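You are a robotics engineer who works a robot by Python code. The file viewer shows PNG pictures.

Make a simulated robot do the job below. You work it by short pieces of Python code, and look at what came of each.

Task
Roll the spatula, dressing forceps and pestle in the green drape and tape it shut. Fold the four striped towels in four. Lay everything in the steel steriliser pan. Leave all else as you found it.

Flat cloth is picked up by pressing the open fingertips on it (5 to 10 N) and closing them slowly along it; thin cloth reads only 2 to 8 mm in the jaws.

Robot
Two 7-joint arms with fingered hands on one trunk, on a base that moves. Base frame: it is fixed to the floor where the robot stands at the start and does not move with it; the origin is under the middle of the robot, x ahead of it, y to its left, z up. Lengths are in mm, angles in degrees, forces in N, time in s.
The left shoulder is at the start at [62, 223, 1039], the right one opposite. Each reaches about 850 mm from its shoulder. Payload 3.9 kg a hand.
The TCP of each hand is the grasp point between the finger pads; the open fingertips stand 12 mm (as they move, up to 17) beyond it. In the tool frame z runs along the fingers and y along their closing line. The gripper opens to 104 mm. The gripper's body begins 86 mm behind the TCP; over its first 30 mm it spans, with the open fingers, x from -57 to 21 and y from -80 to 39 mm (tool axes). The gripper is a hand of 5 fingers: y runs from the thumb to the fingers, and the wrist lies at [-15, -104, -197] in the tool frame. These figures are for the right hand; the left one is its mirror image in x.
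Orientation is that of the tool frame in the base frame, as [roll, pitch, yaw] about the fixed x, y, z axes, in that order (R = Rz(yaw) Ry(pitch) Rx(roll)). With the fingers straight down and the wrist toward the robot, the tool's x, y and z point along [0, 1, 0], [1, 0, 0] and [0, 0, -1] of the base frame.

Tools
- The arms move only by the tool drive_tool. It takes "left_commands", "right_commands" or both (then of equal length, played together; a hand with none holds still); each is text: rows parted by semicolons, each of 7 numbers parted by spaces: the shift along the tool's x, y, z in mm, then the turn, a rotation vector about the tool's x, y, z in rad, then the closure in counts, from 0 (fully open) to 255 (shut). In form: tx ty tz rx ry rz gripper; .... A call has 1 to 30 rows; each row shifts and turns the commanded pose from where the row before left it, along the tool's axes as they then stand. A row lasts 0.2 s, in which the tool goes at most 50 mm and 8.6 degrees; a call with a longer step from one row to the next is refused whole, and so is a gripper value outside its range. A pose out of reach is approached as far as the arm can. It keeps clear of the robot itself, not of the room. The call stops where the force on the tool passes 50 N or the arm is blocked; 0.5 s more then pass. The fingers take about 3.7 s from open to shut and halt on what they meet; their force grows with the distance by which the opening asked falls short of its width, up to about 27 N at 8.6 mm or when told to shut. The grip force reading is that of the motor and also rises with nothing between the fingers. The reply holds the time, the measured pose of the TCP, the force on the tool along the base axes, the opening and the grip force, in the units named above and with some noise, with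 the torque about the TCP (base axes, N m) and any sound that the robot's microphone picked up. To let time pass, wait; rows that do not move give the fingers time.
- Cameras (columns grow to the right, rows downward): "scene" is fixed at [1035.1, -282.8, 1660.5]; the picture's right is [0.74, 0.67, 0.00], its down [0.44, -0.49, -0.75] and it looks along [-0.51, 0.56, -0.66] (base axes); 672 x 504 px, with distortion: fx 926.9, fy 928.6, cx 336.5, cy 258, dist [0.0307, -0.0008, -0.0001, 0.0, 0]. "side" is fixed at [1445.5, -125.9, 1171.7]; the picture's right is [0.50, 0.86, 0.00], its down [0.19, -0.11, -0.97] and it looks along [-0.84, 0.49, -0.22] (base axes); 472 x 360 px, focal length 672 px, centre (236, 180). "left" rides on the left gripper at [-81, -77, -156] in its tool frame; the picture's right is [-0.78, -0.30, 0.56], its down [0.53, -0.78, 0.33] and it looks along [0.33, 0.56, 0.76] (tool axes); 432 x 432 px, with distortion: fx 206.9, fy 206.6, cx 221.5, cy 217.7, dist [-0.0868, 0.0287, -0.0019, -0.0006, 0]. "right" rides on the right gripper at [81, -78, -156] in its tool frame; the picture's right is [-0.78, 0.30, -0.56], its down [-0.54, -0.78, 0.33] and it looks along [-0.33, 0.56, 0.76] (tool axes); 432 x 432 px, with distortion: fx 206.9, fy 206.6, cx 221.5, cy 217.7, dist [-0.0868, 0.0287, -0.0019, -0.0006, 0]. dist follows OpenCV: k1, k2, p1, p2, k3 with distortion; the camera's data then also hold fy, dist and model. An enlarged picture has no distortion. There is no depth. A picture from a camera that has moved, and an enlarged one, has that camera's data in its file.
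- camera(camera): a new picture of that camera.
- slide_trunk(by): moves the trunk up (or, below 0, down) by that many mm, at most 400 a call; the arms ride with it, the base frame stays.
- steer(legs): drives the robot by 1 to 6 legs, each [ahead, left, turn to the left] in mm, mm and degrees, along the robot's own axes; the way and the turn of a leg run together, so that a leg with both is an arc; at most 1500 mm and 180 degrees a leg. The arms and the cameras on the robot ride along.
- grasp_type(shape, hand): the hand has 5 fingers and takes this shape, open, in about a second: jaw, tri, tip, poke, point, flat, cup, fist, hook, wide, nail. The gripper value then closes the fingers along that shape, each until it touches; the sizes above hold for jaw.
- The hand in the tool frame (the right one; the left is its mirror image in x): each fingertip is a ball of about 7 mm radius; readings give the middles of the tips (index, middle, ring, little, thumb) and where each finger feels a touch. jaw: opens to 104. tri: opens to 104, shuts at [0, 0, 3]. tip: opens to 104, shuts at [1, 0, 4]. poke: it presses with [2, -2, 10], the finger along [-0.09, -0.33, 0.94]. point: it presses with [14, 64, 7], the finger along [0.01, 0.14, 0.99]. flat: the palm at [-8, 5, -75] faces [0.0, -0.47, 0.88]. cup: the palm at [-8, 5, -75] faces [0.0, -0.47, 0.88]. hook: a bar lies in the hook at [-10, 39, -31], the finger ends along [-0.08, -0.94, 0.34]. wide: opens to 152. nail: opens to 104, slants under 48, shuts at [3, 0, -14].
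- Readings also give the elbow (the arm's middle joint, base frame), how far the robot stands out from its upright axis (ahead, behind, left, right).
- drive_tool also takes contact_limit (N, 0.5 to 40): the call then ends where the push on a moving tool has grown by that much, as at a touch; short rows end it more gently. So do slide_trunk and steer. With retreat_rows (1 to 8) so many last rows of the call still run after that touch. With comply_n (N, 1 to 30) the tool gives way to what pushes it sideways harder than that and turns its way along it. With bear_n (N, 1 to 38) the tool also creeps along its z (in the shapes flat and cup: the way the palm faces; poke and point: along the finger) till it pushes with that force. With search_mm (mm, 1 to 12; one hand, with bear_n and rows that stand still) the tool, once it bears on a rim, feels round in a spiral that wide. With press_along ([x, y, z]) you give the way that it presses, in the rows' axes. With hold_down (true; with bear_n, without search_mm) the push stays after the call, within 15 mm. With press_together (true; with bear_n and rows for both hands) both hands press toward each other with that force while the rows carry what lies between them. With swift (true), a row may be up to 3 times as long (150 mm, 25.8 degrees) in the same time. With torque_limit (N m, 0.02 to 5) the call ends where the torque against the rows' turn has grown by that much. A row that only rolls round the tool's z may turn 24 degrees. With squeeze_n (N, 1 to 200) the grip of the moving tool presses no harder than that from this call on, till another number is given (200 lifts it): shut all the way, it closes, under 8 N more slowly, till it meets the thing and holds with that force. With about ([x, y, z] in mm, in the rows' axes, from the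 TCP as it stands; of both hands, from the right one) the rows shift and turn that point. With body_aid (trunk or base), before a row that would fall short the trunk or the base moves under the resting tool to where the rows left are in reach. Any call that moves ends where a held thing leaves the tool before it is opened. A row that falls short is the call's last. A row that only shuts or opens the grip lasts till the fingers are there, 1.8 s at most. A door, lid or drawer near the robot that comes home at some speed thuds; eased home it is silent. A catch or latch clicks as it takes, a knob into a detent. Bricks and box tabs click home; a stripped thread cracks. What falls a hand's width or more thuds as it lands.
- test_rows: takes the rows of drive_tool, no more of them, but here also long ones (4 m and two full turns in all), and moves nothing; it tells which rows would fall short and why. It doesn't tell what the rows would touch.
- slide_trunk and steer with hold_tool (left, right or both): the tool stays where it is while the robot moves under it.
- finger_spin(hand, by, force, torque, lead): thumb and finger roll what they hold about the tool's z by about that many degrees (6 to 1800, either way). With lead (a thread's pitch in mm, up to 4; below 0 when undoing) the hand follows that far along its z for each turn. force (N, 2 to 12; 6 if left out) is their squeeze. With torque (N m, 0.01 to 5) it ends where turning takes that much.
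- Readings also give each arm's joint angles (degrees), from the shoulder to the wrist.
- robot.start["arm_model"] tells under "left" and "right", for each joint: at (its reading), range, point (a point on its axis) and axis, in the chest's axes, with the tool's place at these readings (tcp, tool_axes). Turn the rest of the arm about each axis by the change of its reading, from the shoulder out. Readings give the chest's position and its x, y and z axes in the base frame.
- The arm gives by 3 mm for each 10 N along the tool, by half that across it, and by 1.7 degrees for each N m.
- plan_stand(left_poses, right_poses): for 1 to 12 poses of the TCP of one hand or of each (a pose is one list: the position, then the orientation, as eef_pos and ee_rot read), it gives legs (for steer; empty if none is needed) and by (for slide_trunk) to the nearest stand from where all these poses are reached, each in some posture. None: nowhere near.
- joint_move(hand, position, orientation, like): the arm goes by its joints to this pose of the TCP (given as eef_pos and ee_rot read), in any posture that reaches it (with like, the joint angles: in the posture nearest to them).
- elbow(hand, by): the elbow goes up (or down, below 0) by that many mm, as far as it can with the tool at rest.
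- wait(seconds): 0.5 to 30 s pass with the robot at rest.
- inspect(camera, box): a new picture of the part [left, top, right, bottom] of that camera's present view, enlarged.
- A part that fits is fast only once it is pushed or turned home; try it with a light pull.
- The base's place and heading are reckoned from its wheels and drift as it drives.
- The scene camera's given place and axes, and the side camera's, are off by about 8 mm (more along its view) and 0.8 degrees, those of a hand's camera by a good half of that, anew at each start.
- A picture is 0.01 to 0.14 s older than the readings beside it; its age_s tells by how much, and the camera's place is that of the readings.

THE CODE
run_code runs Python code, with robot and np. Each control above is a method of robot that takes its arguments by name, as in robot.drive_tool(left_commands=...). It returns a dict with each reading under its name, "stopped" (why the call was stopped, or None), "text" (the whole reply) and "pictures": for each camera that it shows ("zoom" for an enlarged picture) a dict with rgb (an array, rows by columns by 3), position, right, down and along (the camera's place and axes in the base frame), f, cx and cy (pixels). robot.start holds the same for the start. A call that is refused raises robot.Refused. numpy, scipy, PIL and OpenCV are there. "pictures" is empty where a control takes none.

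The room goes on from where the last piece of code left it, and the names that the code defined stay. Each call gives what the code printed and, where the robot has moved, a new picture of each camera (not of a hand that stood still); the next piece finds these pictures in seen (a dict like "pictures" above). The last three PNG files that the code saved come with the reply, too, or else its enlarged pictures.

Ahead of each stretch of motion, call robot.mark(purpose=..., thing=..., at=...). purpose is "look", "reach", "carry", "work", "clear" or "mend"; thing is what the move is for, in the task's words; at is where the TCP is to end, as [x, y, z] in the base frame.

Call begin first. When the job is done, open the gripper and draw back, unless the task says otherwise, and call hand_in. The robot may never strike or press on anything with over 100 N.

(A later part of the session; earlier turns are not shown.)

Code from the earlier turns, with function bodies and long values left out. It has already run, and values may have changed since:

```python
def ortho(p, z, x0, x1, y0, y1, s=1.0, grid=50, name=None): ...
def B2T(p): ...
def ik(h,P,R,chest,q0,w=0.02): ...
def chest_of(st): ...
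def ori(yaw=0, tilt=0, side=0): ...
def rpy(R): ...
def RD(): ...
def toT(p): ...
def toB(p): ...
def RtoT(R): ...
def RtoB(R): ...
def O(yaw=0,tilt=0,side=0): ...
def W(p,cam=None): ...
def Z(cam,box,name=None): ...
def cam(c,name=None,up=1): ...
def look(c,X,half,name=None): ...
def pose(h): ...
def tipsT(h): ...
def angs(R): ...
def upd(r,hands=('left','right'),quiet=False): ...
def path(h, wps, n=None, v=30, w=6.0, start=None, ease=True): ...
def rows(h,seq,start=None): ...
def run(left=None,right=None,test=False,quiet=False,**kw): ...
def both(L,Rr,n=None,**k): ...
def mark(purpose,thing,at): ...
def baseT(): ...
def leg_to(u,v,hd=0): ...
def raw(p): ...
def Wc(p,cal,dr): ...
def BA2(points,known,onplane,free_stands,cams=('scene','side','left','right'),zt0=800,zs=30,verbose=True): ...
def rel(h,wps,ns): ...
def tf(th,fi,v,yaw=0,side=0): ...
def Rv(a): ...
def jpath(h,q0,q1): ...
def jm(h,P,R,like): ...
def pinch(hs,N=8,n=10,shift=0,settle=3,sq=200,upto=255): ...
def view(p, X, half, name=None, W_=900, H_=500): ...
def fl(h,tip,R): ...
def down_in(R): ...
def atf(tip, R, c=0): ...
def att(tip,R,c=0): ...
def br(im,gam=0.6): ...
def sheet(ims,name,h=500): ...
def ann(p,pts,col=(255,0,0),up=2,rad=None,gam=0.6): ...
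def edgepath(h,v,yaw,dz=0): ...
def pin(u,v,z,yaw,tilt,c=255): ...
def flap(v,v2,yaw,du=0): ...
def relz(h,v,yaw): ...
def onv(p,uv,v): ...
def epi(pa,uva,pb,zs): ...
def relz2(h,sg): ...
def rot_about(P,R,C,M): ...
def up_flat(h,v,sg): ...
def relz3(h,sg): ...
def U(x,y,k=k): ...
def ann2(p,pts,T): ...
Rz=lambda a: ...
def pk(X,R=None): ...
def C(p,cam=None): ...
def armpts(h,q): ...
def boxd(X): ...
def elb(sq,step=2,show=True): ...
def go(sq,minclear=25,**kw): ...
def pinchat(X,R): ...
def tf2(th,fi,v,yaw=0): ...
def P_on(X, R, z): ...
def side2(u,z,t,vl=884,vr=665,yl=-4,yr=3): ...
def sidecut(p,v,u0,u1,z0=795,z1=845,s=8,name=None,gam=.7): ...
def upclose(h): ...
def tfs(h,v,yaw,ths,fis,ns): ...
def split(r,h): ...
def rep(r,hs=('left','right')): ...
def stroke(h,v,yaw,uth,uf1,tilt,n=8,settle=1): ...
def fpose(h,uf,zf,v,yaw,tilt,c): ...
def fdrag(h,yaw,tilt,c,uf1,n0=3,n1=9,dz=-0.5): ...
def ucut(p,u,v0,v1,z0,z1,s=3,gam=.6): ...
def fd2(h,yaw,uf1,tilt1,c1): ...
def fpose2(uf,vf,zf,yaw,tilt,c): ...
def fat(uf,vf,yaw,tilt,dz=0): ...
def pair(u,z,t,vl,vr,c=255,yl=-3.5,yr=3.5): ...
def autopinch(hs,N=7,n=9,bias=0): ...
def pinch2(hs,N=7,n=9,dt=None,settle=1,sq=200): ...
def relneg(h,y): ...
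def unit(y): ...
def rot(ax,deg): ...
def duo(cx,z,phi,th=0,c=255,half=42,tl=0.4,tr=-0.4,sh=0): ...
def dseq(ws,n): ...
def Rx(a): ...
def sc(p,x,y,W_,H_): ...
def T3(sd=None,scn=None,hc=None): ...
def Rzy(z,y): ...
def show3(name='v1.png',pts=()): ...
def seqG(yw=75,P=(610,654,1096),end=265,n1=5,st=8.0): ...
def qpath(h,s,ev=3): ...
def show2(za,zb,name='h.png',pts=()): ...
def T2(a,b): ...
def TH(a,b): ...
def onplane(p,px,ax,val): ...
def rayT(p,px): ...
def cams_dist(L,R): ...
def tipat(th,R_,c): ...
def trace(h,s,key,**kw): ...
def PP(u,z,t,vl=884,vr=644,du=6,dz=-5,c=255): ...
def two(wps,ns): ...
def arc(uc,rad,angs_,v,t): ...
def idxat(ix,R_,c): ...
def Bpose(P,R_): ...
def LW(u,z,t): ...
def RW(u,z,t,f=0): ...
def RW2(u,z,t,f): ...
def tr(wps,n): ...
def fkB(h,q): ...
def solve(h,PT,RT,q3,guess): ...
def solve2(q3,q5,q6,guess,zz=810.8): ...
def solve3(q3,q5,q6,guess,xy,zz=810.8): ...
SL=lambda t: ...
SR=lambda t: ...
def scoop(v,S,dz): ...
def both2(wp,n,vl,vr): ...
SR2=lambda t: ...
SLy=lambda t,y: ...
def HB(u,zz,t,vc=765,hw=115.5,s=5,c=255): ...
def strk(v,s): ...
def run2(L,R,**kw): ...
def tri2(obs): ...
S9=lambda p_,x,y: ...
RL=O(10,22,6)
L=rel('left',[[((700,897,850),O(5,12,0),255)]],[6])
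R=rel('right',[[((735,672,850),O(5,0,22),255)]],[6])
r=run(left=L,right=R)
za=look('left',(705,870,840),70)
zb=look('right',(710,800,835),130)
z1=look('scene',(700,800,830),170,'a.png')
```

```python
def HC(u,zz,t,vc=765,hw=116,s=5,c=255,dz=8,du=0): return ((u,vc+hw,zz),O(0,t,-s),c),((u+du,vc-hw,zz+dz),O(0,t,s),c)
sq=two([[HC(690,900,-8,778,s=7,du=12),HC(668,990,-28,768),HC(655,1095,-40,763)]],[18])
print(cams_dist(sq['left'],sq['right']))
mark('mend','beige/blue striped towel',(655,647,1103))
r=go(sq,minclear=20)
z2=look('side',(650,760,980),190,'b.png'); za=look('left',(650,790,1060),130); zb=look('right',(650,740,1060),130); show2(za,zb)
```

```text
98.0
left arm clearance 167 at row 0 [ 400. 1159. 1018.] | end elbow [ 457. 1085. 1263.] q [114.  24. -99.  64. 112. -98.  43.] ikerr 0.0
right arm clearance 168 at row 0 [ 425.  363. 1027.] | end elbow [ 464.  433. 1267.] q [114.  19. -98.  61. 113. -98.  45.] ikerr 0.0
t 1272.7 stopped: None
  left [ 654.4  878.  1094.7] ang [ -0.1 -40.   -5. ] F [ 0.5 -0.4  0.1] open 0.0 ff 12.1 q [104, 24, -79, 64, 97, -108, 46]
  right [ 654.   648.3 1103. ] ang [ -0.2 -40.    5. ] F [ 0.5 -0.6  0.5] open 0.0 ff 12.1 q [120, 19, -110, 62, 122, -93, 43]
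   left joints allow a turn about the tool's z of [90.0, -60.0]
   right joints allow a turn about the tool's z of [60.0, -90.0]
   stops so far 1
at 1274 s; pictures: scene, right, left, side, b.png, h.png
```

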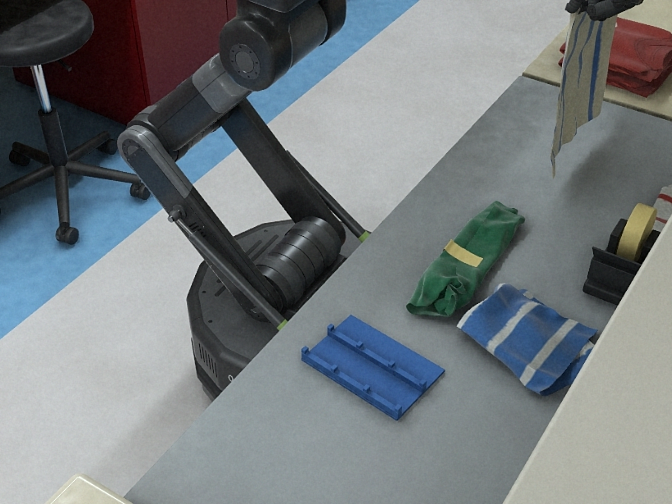

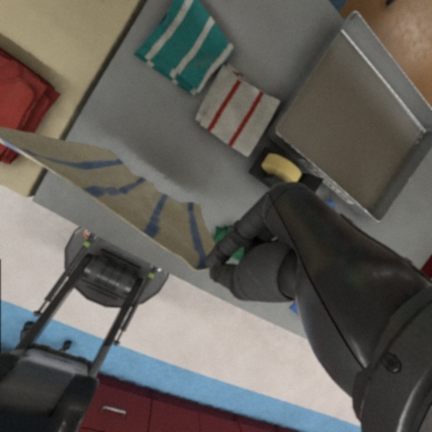

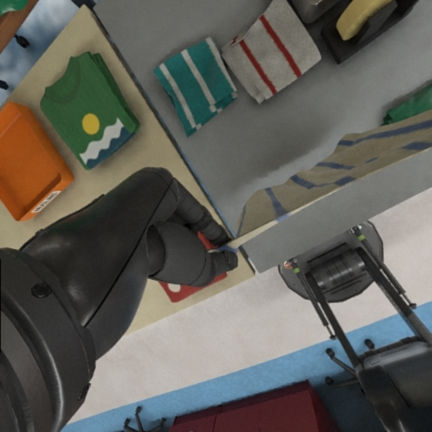

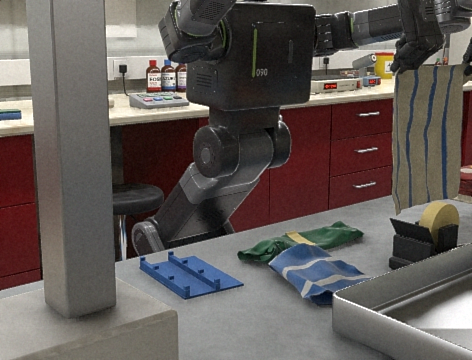

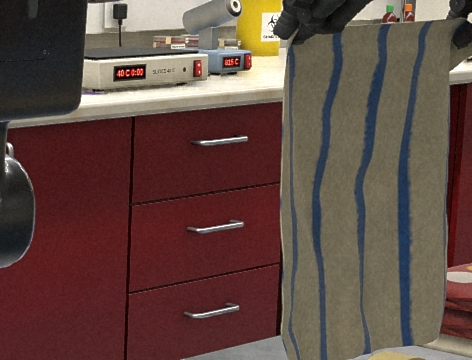

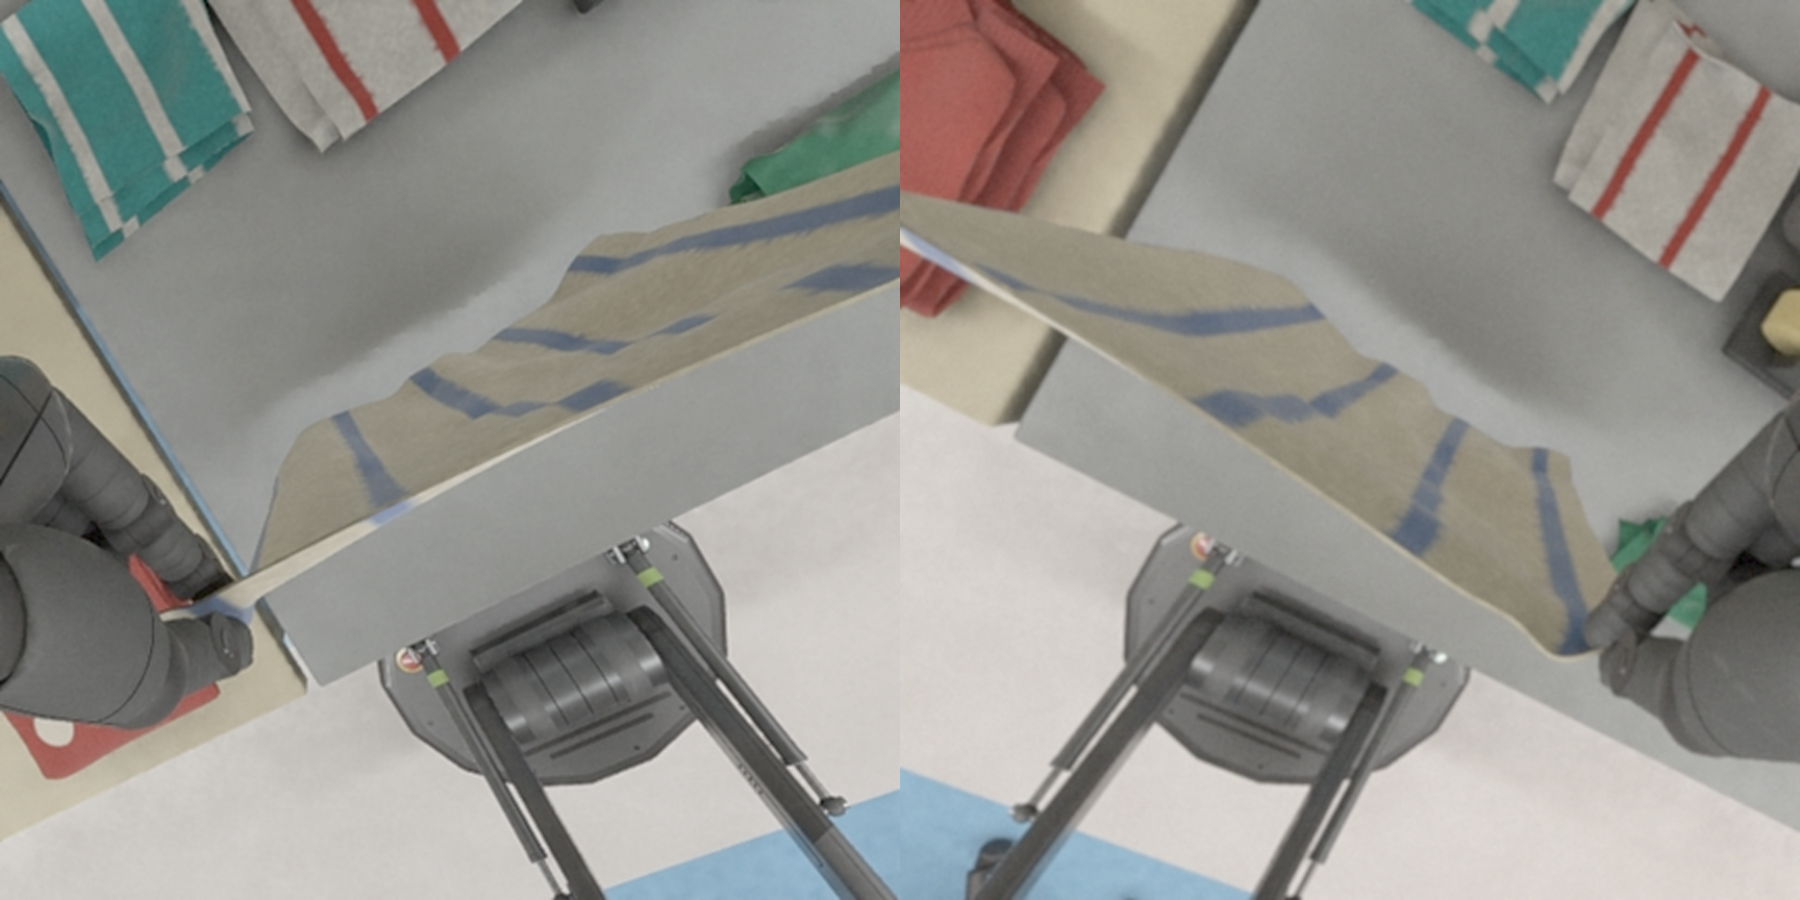

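```python
sq=two([[HC(730,1110,-18,768),HC(780,1105,-2,770),HC(790,1096,4,770)],[HC(757,1077,6,770),HC(695,1052,8,770),HC(637,1006,10,770),HC(590,958,10,770),HC(567,936,8,770)]],[10,13])
print(cams_dist(sq['left'],sq['right']))
mark('work','beige/blue striped towel',(567,654,944))
r=go(sq,minclear=20)
z1=look('scene',(670,770,830),210,'b.png'); ortho(z1,802.5,540,820,590,940,s=2.6,grid=50,name='a.png'); pl=cam('left','c.png',2)
```

```text
96.0
left arm clearance 261 at row 22 [ 382. 1216. 1112.] | end elbow [ 382. 1216. 1112.] q [ 81.  52. -86. 136.  36. -82.  87.] ikerr 0.0
right arm clearance 276 at row 22 [ 436.  622. 1123.] | end elbow [ 425.  320. 1138.] q [ 90.  42. -94. 133.  39. -85.  96.] ikerr 0.0
t 1279.8 stopped: None
  left [566.4 885.9 935.5] ang [ 0.2  7.8 -4.8] F [ 0.5 -0.7  0.5] open 0.0 ff 11.9 q [87, 52, -92, 136, 37, -81, 91]
  right [567.7 653.5 943.4] ang [0.1 8.2 5. ] F [0.6 0.8 0.3] open 0.0 ff 12.1 q [120, 34, -126, 134, 43, -68, 116]
   left joints allow a turn about the tool's z of [250.0, -80.0]
   right joints allow a turn about the tool's z of [80.0, -60.0]
   stops so far 1
at 1281 s; pictures: scene, right, left, side, b.png, a.png, c.png
```

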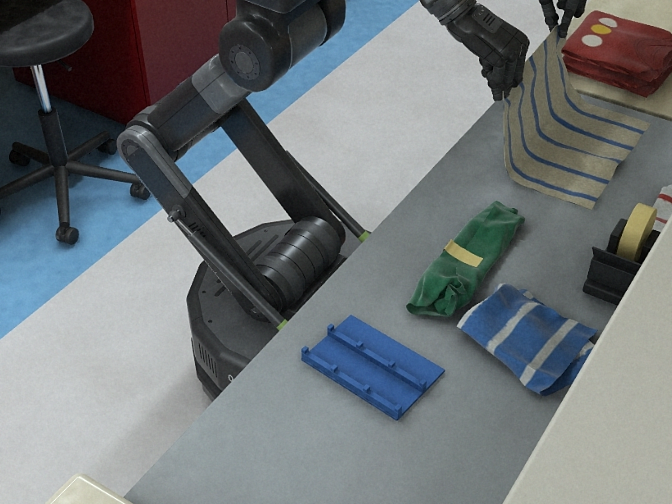

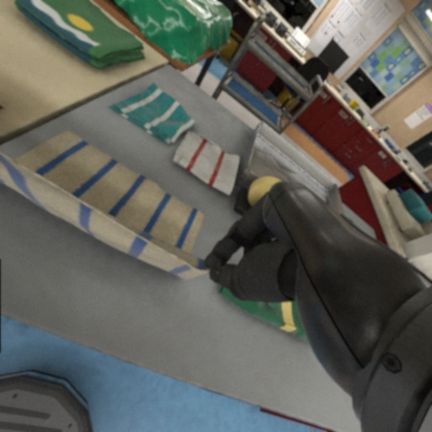

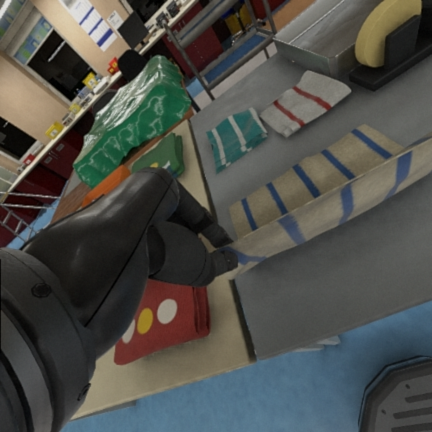

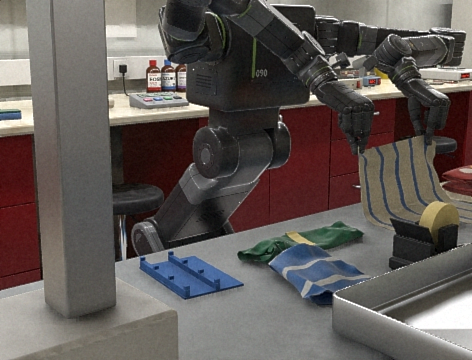

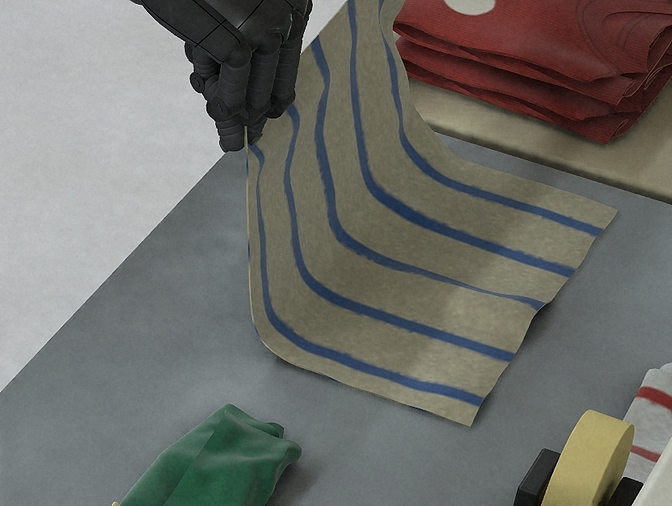

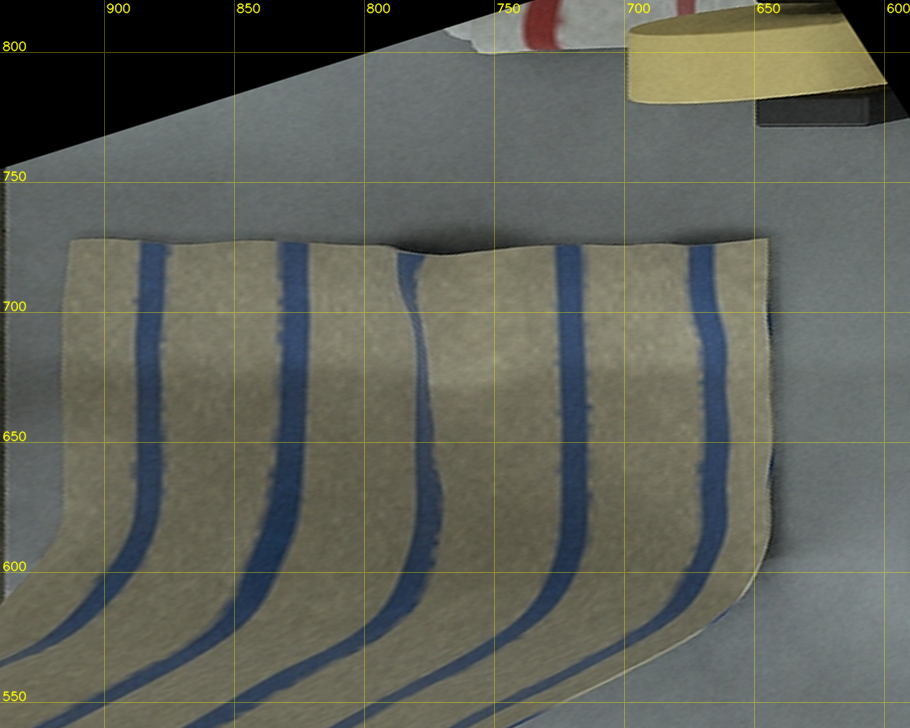

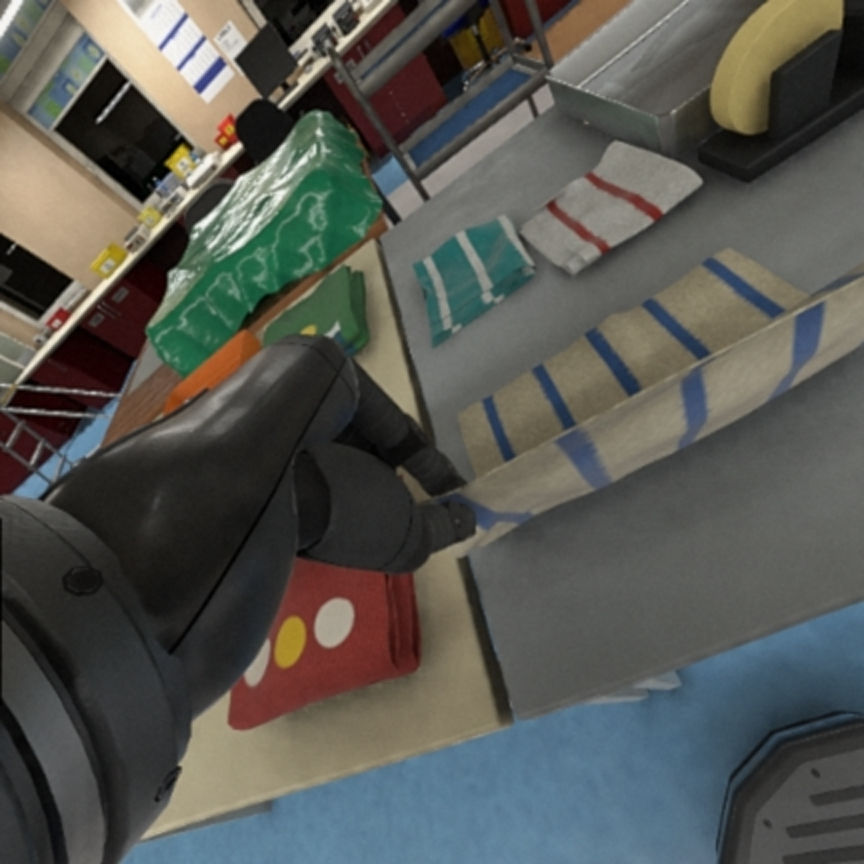

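```python
def HD(u,zz,t,du,dz): return ((u,885,zz),O(0,t,-8),255),((u+du,655,zz+dz),O(0,t,1),255)
sq=two([[HD(572,911,0,0,8),HD(603,895,-14,2,7),HD(645,870,-28,5,5),HD(683,843,-39,8,2),HD(705,828,-44,9,0)]],[17])
print(cams_dist(sq['left'],sq['right']))
mark('work','beige/blue striped towel',(714,655,828))
r=go(sq,minclear=20)
z1=look('scene',(680,760,820),190,'b.png'); za=look('left',(690,840,810),120); zb=look('right',(690,700,810),120); show2(za,zb)
```

```text
93.0
left arm clearance 190 at row 16 [ 764.  927. 1040.] | end elbow [ 483. 1032. 1085.] q [ 80.  14. -84.  39.  89. -86.  29.] ikerr 0.0
right arm clearance 192 at row 16 [ 775.  637. 1042.] | end elbow [ 489.  551. 1089.] q [ 81.  -1. -80.  19.  79. -88.  21.] ikerr 0.1
t 1285.6 stopped: None
  left [705.7 885.1 828.3] ang [  0.  -43.6  -8. ] F [ 0.5 -0.6  0.5] open 0.0 ff 11.7 q [82, 16, -90, 41, 93, -83, 30]
  right [714.8 655.6 828.2] ang [ -0.2 -44.1   1. ] F [ 0.2 -0.1  0.9] open 0.0 ff 11.9 q [87, -1, -115, 22, 114, -82, 21]
   left joints allow a turn about the tool's z of [40.0, -30.0]
   right joints allow a turn about the tool's z of [10.0, -20.0]
   stops so far 1
at 1287 s; pictures: scene, right, left, side, b.png, h.png
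```

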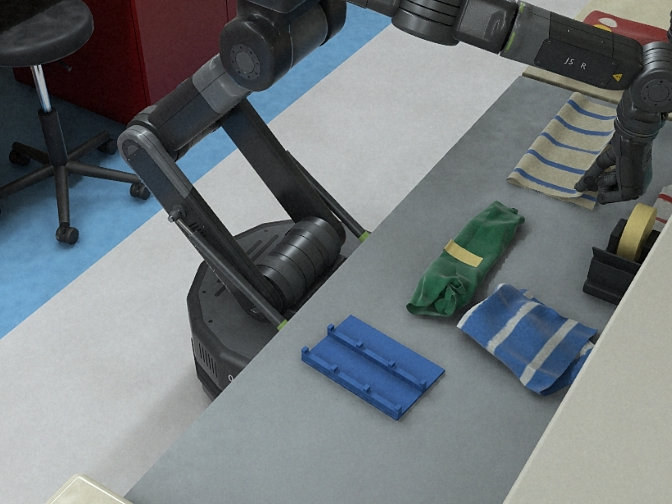

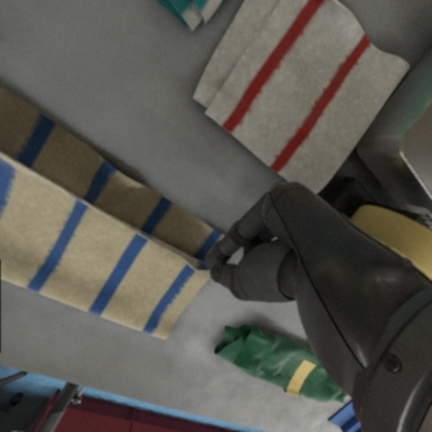

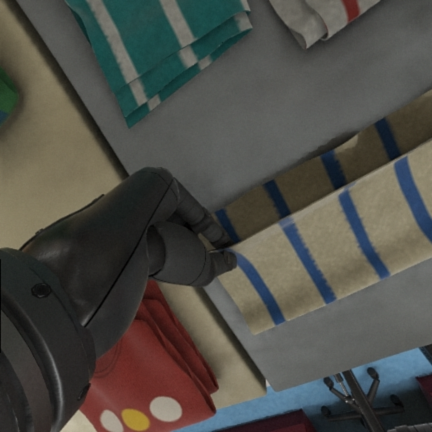

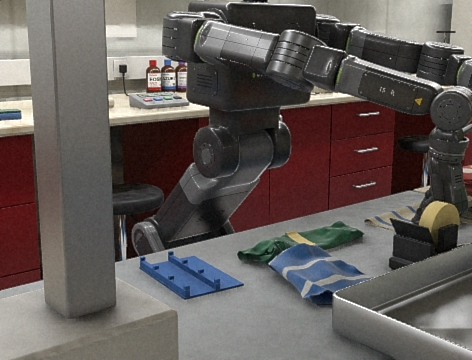

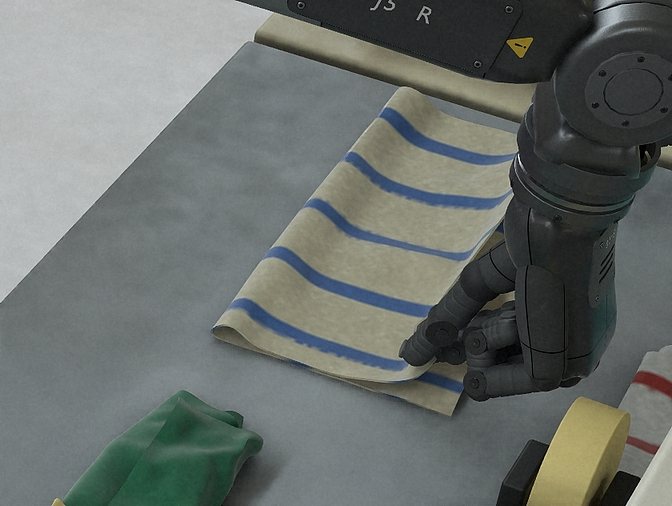

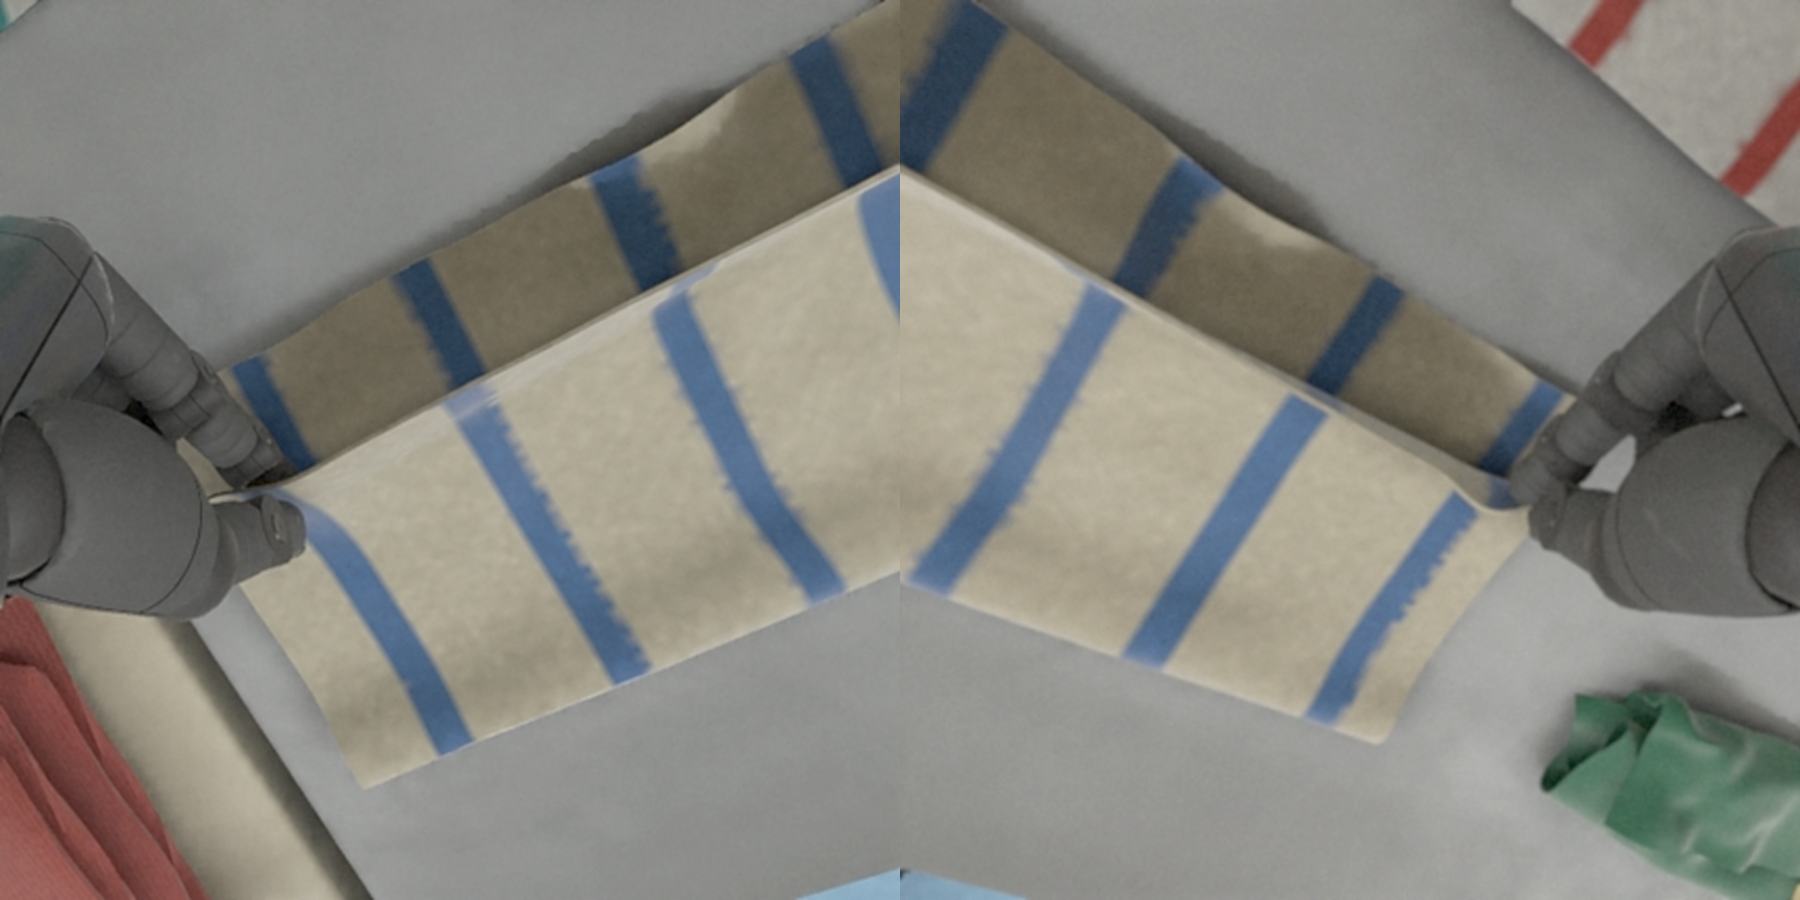

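```python
for a_,b_ in (((702,275),(1080,272)),((672,310),(1108,302)),((615,168),(1200,175)),((828,592),(930,585))): T2(a_,b_)
z2=look('side',(700,760,820),110,'c.png'); ortho(z1,803,560,800,590,940,s=2.6,grid=50,name='a.png')
```

```text
[707.7 771.6 841.6] [0.2 0.2]
[693.6 771.  814.6] [0.4 0.4]
[732.7 768.4 815.6] [0.5 0.5]
[606.8 770.3 820.6] [0.3 0.3]
at 1291 s; pictures: c.png, a.png
```

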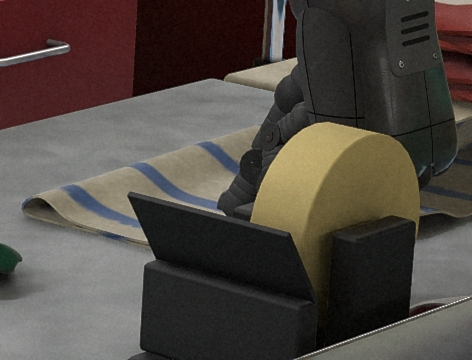

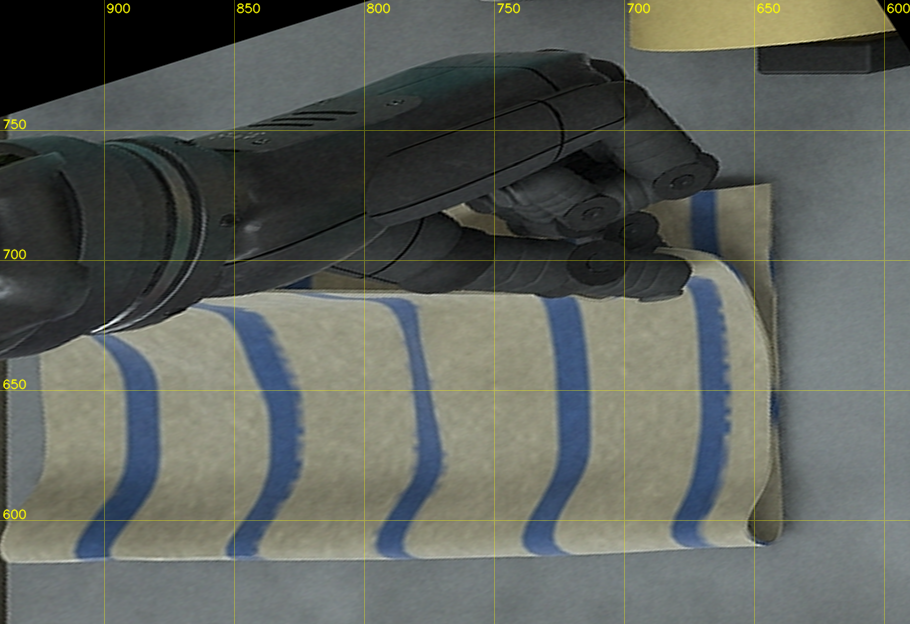

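```python
tl=tipsT('left')[4]; tr=tipsT('right')[4]; print(tl,tr)
def strk2(t0,v,s): return [[tipat((t0[0]+5,v,t0[2]-4),O(0,-32,s),255)],[tipat((t0[0]+7,v,t0[2]-6),O(0,-20,s),215),tipat((715,v,818),O(0,-4,s),200),tipat((718,v,812),O(0,6,s),195)],tipat((718,v,812),O(0,6,s),195),[tipat((716,v,835),O(0,8,s),190),tipat((690,v,890),O(0,10,s),160)]]
L=rel('left',strk2(tl,885,-7),[3,8,3,8]); R=rel('right',strk2(tr,657,1),[3,8,3,8])
print(cams_dist(L,R)); print(robot.test_rows(left_commands=rows('left',L),right_commands=rows('right',R))['text'][:150])
mark('clear','beige/blue striped towel',tuple(R[-1][0]))
r=run2(L,R)
z1=look('scene',(680,760,820),190,'b.png'); za=look('left',(690,800,810),150); zb=look('right',(690,740,810),150); show2(za,zb)
```

```text
[697.  887.5 830.7] [708.5 648.4 829.6]
89.0
every row is in reach
left fingertips at the last pose, as now bent (base frame): [[566.0, 980.0, 895.0], [547.0, 995.0, 954.0], [541.0, 1012.0, 957.0
t 1298.9 stopped: None
  left [715.8 885.3 897.5] ang [ 0.   9.9 -7.1] F [0.8 0.3 0.4] open 38.4 ff 0.0 q [84, 43, -93, 104, 37, -59, 79]
  right [714.  655.8 897.8] ang [ 0.3 10.3  1. ] F [ 0.6  0.3 -0.3] open 37.0 ff 0.0 q [105, 28, -120, 102, 41, -57, 98]
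   left joints allow a turn about the tool's z of [40.0, -130.0]
   right joints allow a turn about the tool's z of [130.0, -40.0]
   stops so far 1
at 1299 s; pictures: scene, right, left, side, b.png, h.png
```

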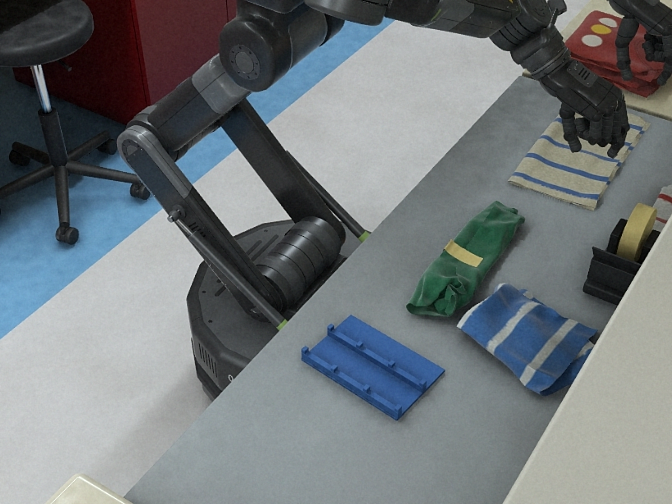

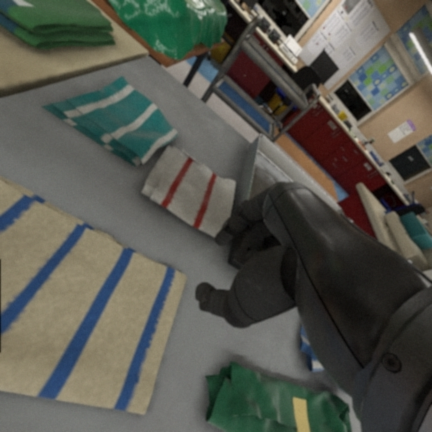

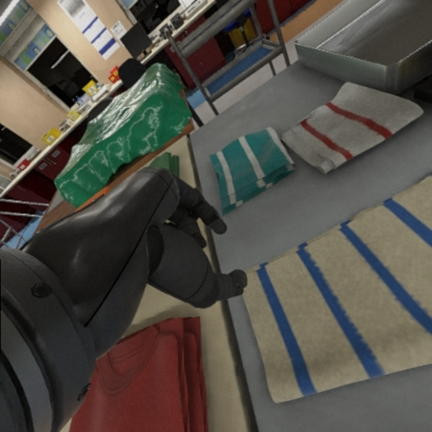

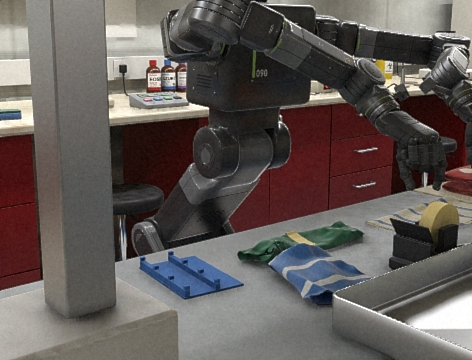

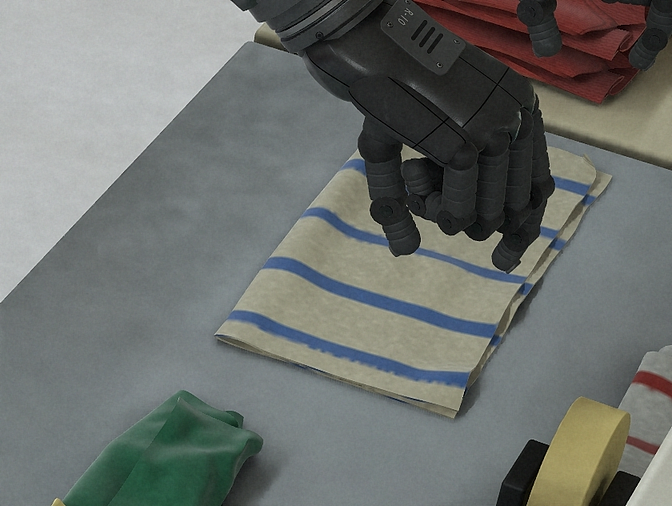

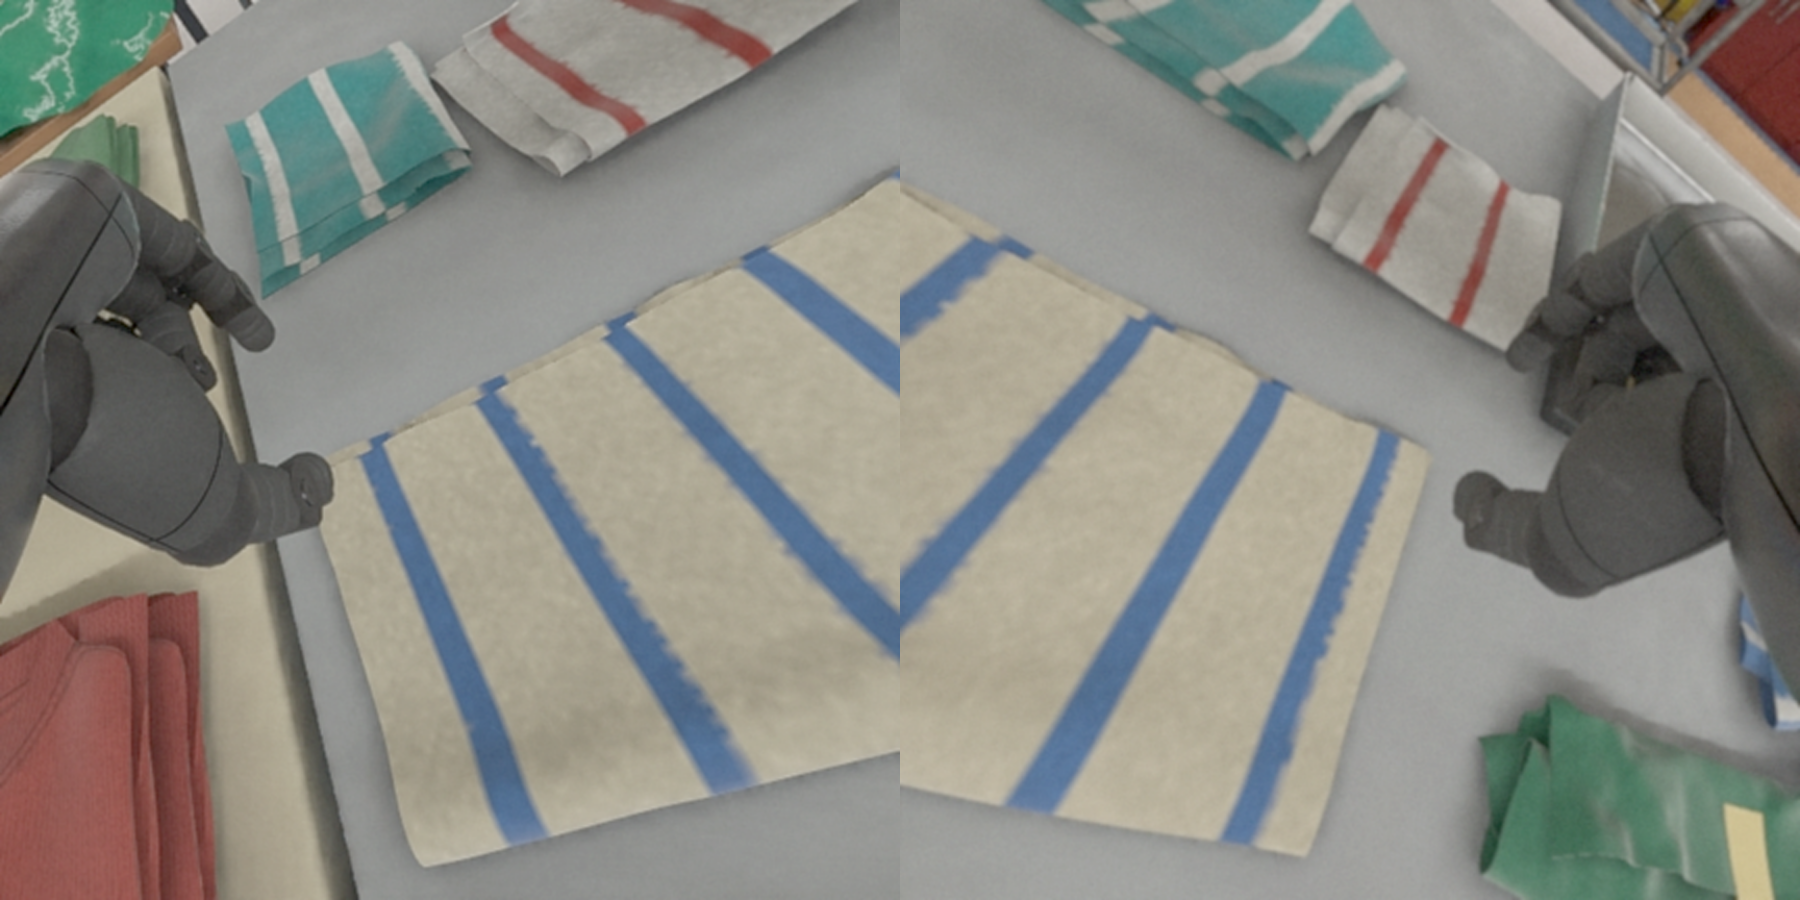

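```python
L=rel('left',[[((670,835,895),O(-45,4,-3),80),((630,785,858),O(-86,0,0),0),((626,779,826),O(-90,0,0),0)]],[15])
R=rel('right',[[((620,620,915),O(0,22,15),130),((500,600,890),O(0,45,28),110),((430,610,850),SR(60),105)]],[15])
print(cams_dist(L,R))
mark('reach','beige/blue striped towel',(626,779,811))
r=go({'left':L,'right':R},minclear=15)
if r:
    r=run(left=rel('left',[((626,779,815),O(-90,0,0),0)]*2,[2,3]),bear_n=6); rep(r,('left',))
    zz=pose('left')[0][2]
    L=rel('left',[[((620,765,zz),O(-62,0,-3),0),((608,747,zz),O(-28,0,-7),0),((592,728,zz),O(0,0,-10),0)]],[20])
    print(robot.test_rows(left_commands=rows('left',L))['text'][:250], cams_dist(L,[(*pose('right'),105)]*20))
z1=look('scene',(660,780,810),200,'b.png'); ortho(z1,803,560,800,590,940,s=2.6,grid=50,name='a.png')
```

```text
99.0
left arm clearance 155 at row 14 [ 435. 1105. 1016.] | end elbow [ 435. 1105. 1016.] q [ 64.  28. -69.  84.  89. -65. -44.] ikerr 0.0
right arm clearance 170 at row 8 [347. 508. 974.] | end elbow [180. 238. 992.] q [   6.   64.  -79.  126. -104.  -63.  143.] ikerr 0.1
t 1303.0 stopped: None
  left [626.  779.2 825.9] ang [-90.1  -0.1  -0.2] F [0.4 0.  0.5] open 96.7 ff 0.1 q [81, 30, -95, 83, 107, -50, -47]
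  right [430.3 610.7 850.6] ang [-0.4 59.7 32.2] F [1.2 2.  1.9] open 60.6 ff 0.0 q [45, 60, -124, 126, -94, -82, 140]
   left joints allow a turn about the tool's z of [130.0, -20.0]
   right joints allow a turn about the tool's z of [80.0, -120.0]
   stops so far 1
t 1304.3 stopped: None
  left [626.7 779.1 811. ] ang [-90.    0.1  -0.1] F [-0.1  0.6  8.1] open 96.9 ff 0.0 q [79, 29, -94, 82, 107, -49, -49]
   left_mean force [-0.13, 0.44, 5.54]
   right_mean force [0.79, 2.04, 2.01]
   left joints allow a turn about the tool's z of [130.0, -20.0]
   stops so far 1
left [[625.9, 722.0, 807.7], [635.8, 782.6, 858.2], [651.7, 785.7, 865.5], [626.6, 838.6, 809.1]] Nt,Nf [1.4 4.1] [-0.03, 0.02, 0.01] [-0.2, 0.6, 8.1] c 0
every row is in reach
left fingertips at the last pose, as now bent (base frame): [[519.0, 815.0, 805.0], [457.0, 823.0, 852.0], [451.0, 840.0, 857.0], [448.0, 851.0, 862.0], [404.0, 797.0, 805.0]] 246.0
at 1305 s; pictures: scene, right, left, side, b.png, a.png
```

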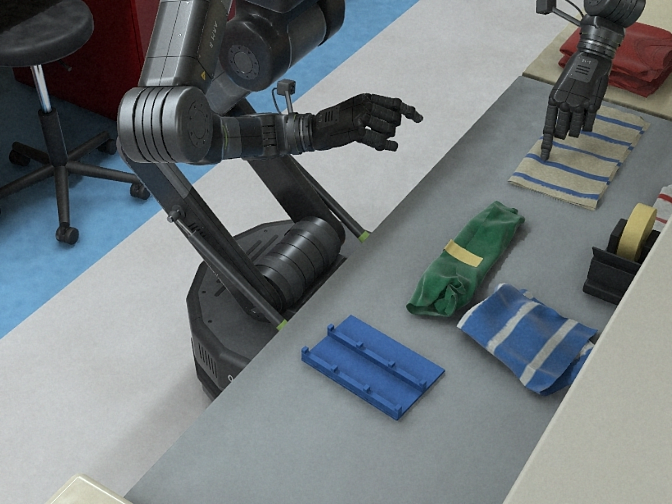

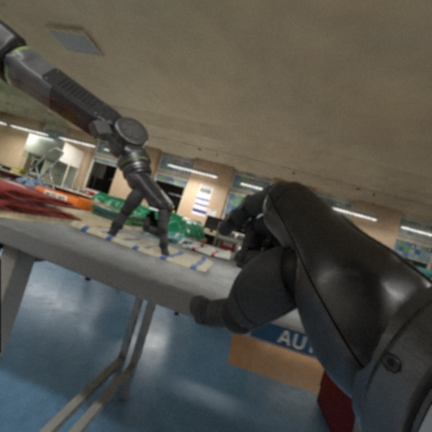

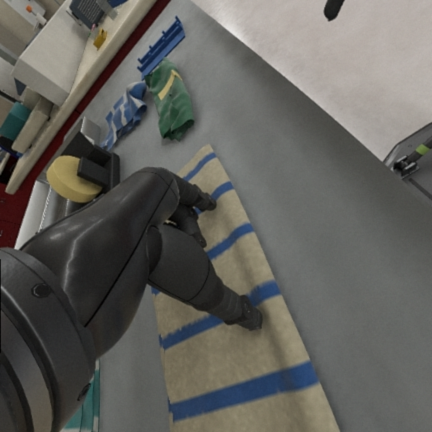

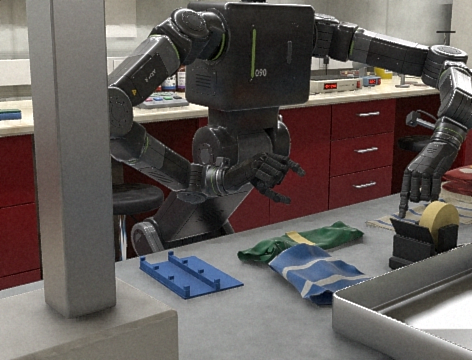

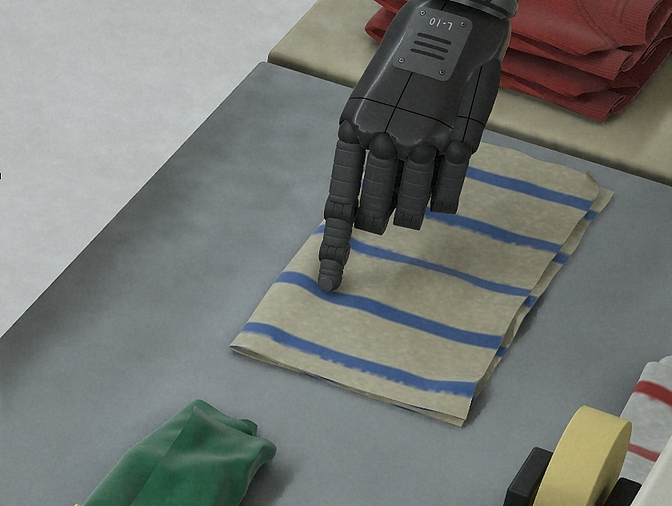

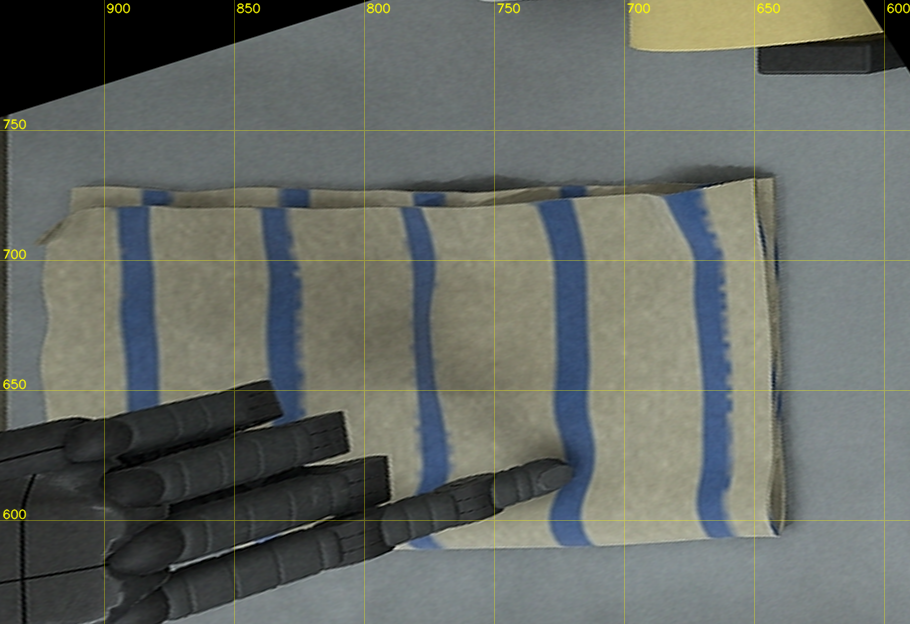

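```python
mark('work','beige/blue striped towel',(592,728,811))
r=run(left=L,bear_n=6); rep(r,('left',))
z1=look('scene',(590,760,810),200,'b.png'); ortho(z1,803,420,760,640,900,s=2.2,grid=50,name='a.png'); zb=look('right',(462,770,800),90,'c.png')
```

```text
t 1309.7 stopped: None
  left [592.  727.7 810.9] ang [ -0.1   0.2 -10. ] F [0.6 0.8 4.8] open 85.3 ff 0.0 q [66, 22, -89, 108, 27, -79, 93]
   left joints allow a turn about the tool's z of [60.0, -100.0]
   stops so far 1
left [[649.8, 727.2, 808.9], [588.4, 744.8, 855.8], [585.3, 761.8, 860.3], [536.7, 726.7, 809.7]] Nt,Nf [ 5.1 -0.3] [-0.01, 0.29, -0.07] [0.5, 0.9, 4.8] c 0
at 1311 s; pictures: scene, left, side, b.png, a.png, c.png
```

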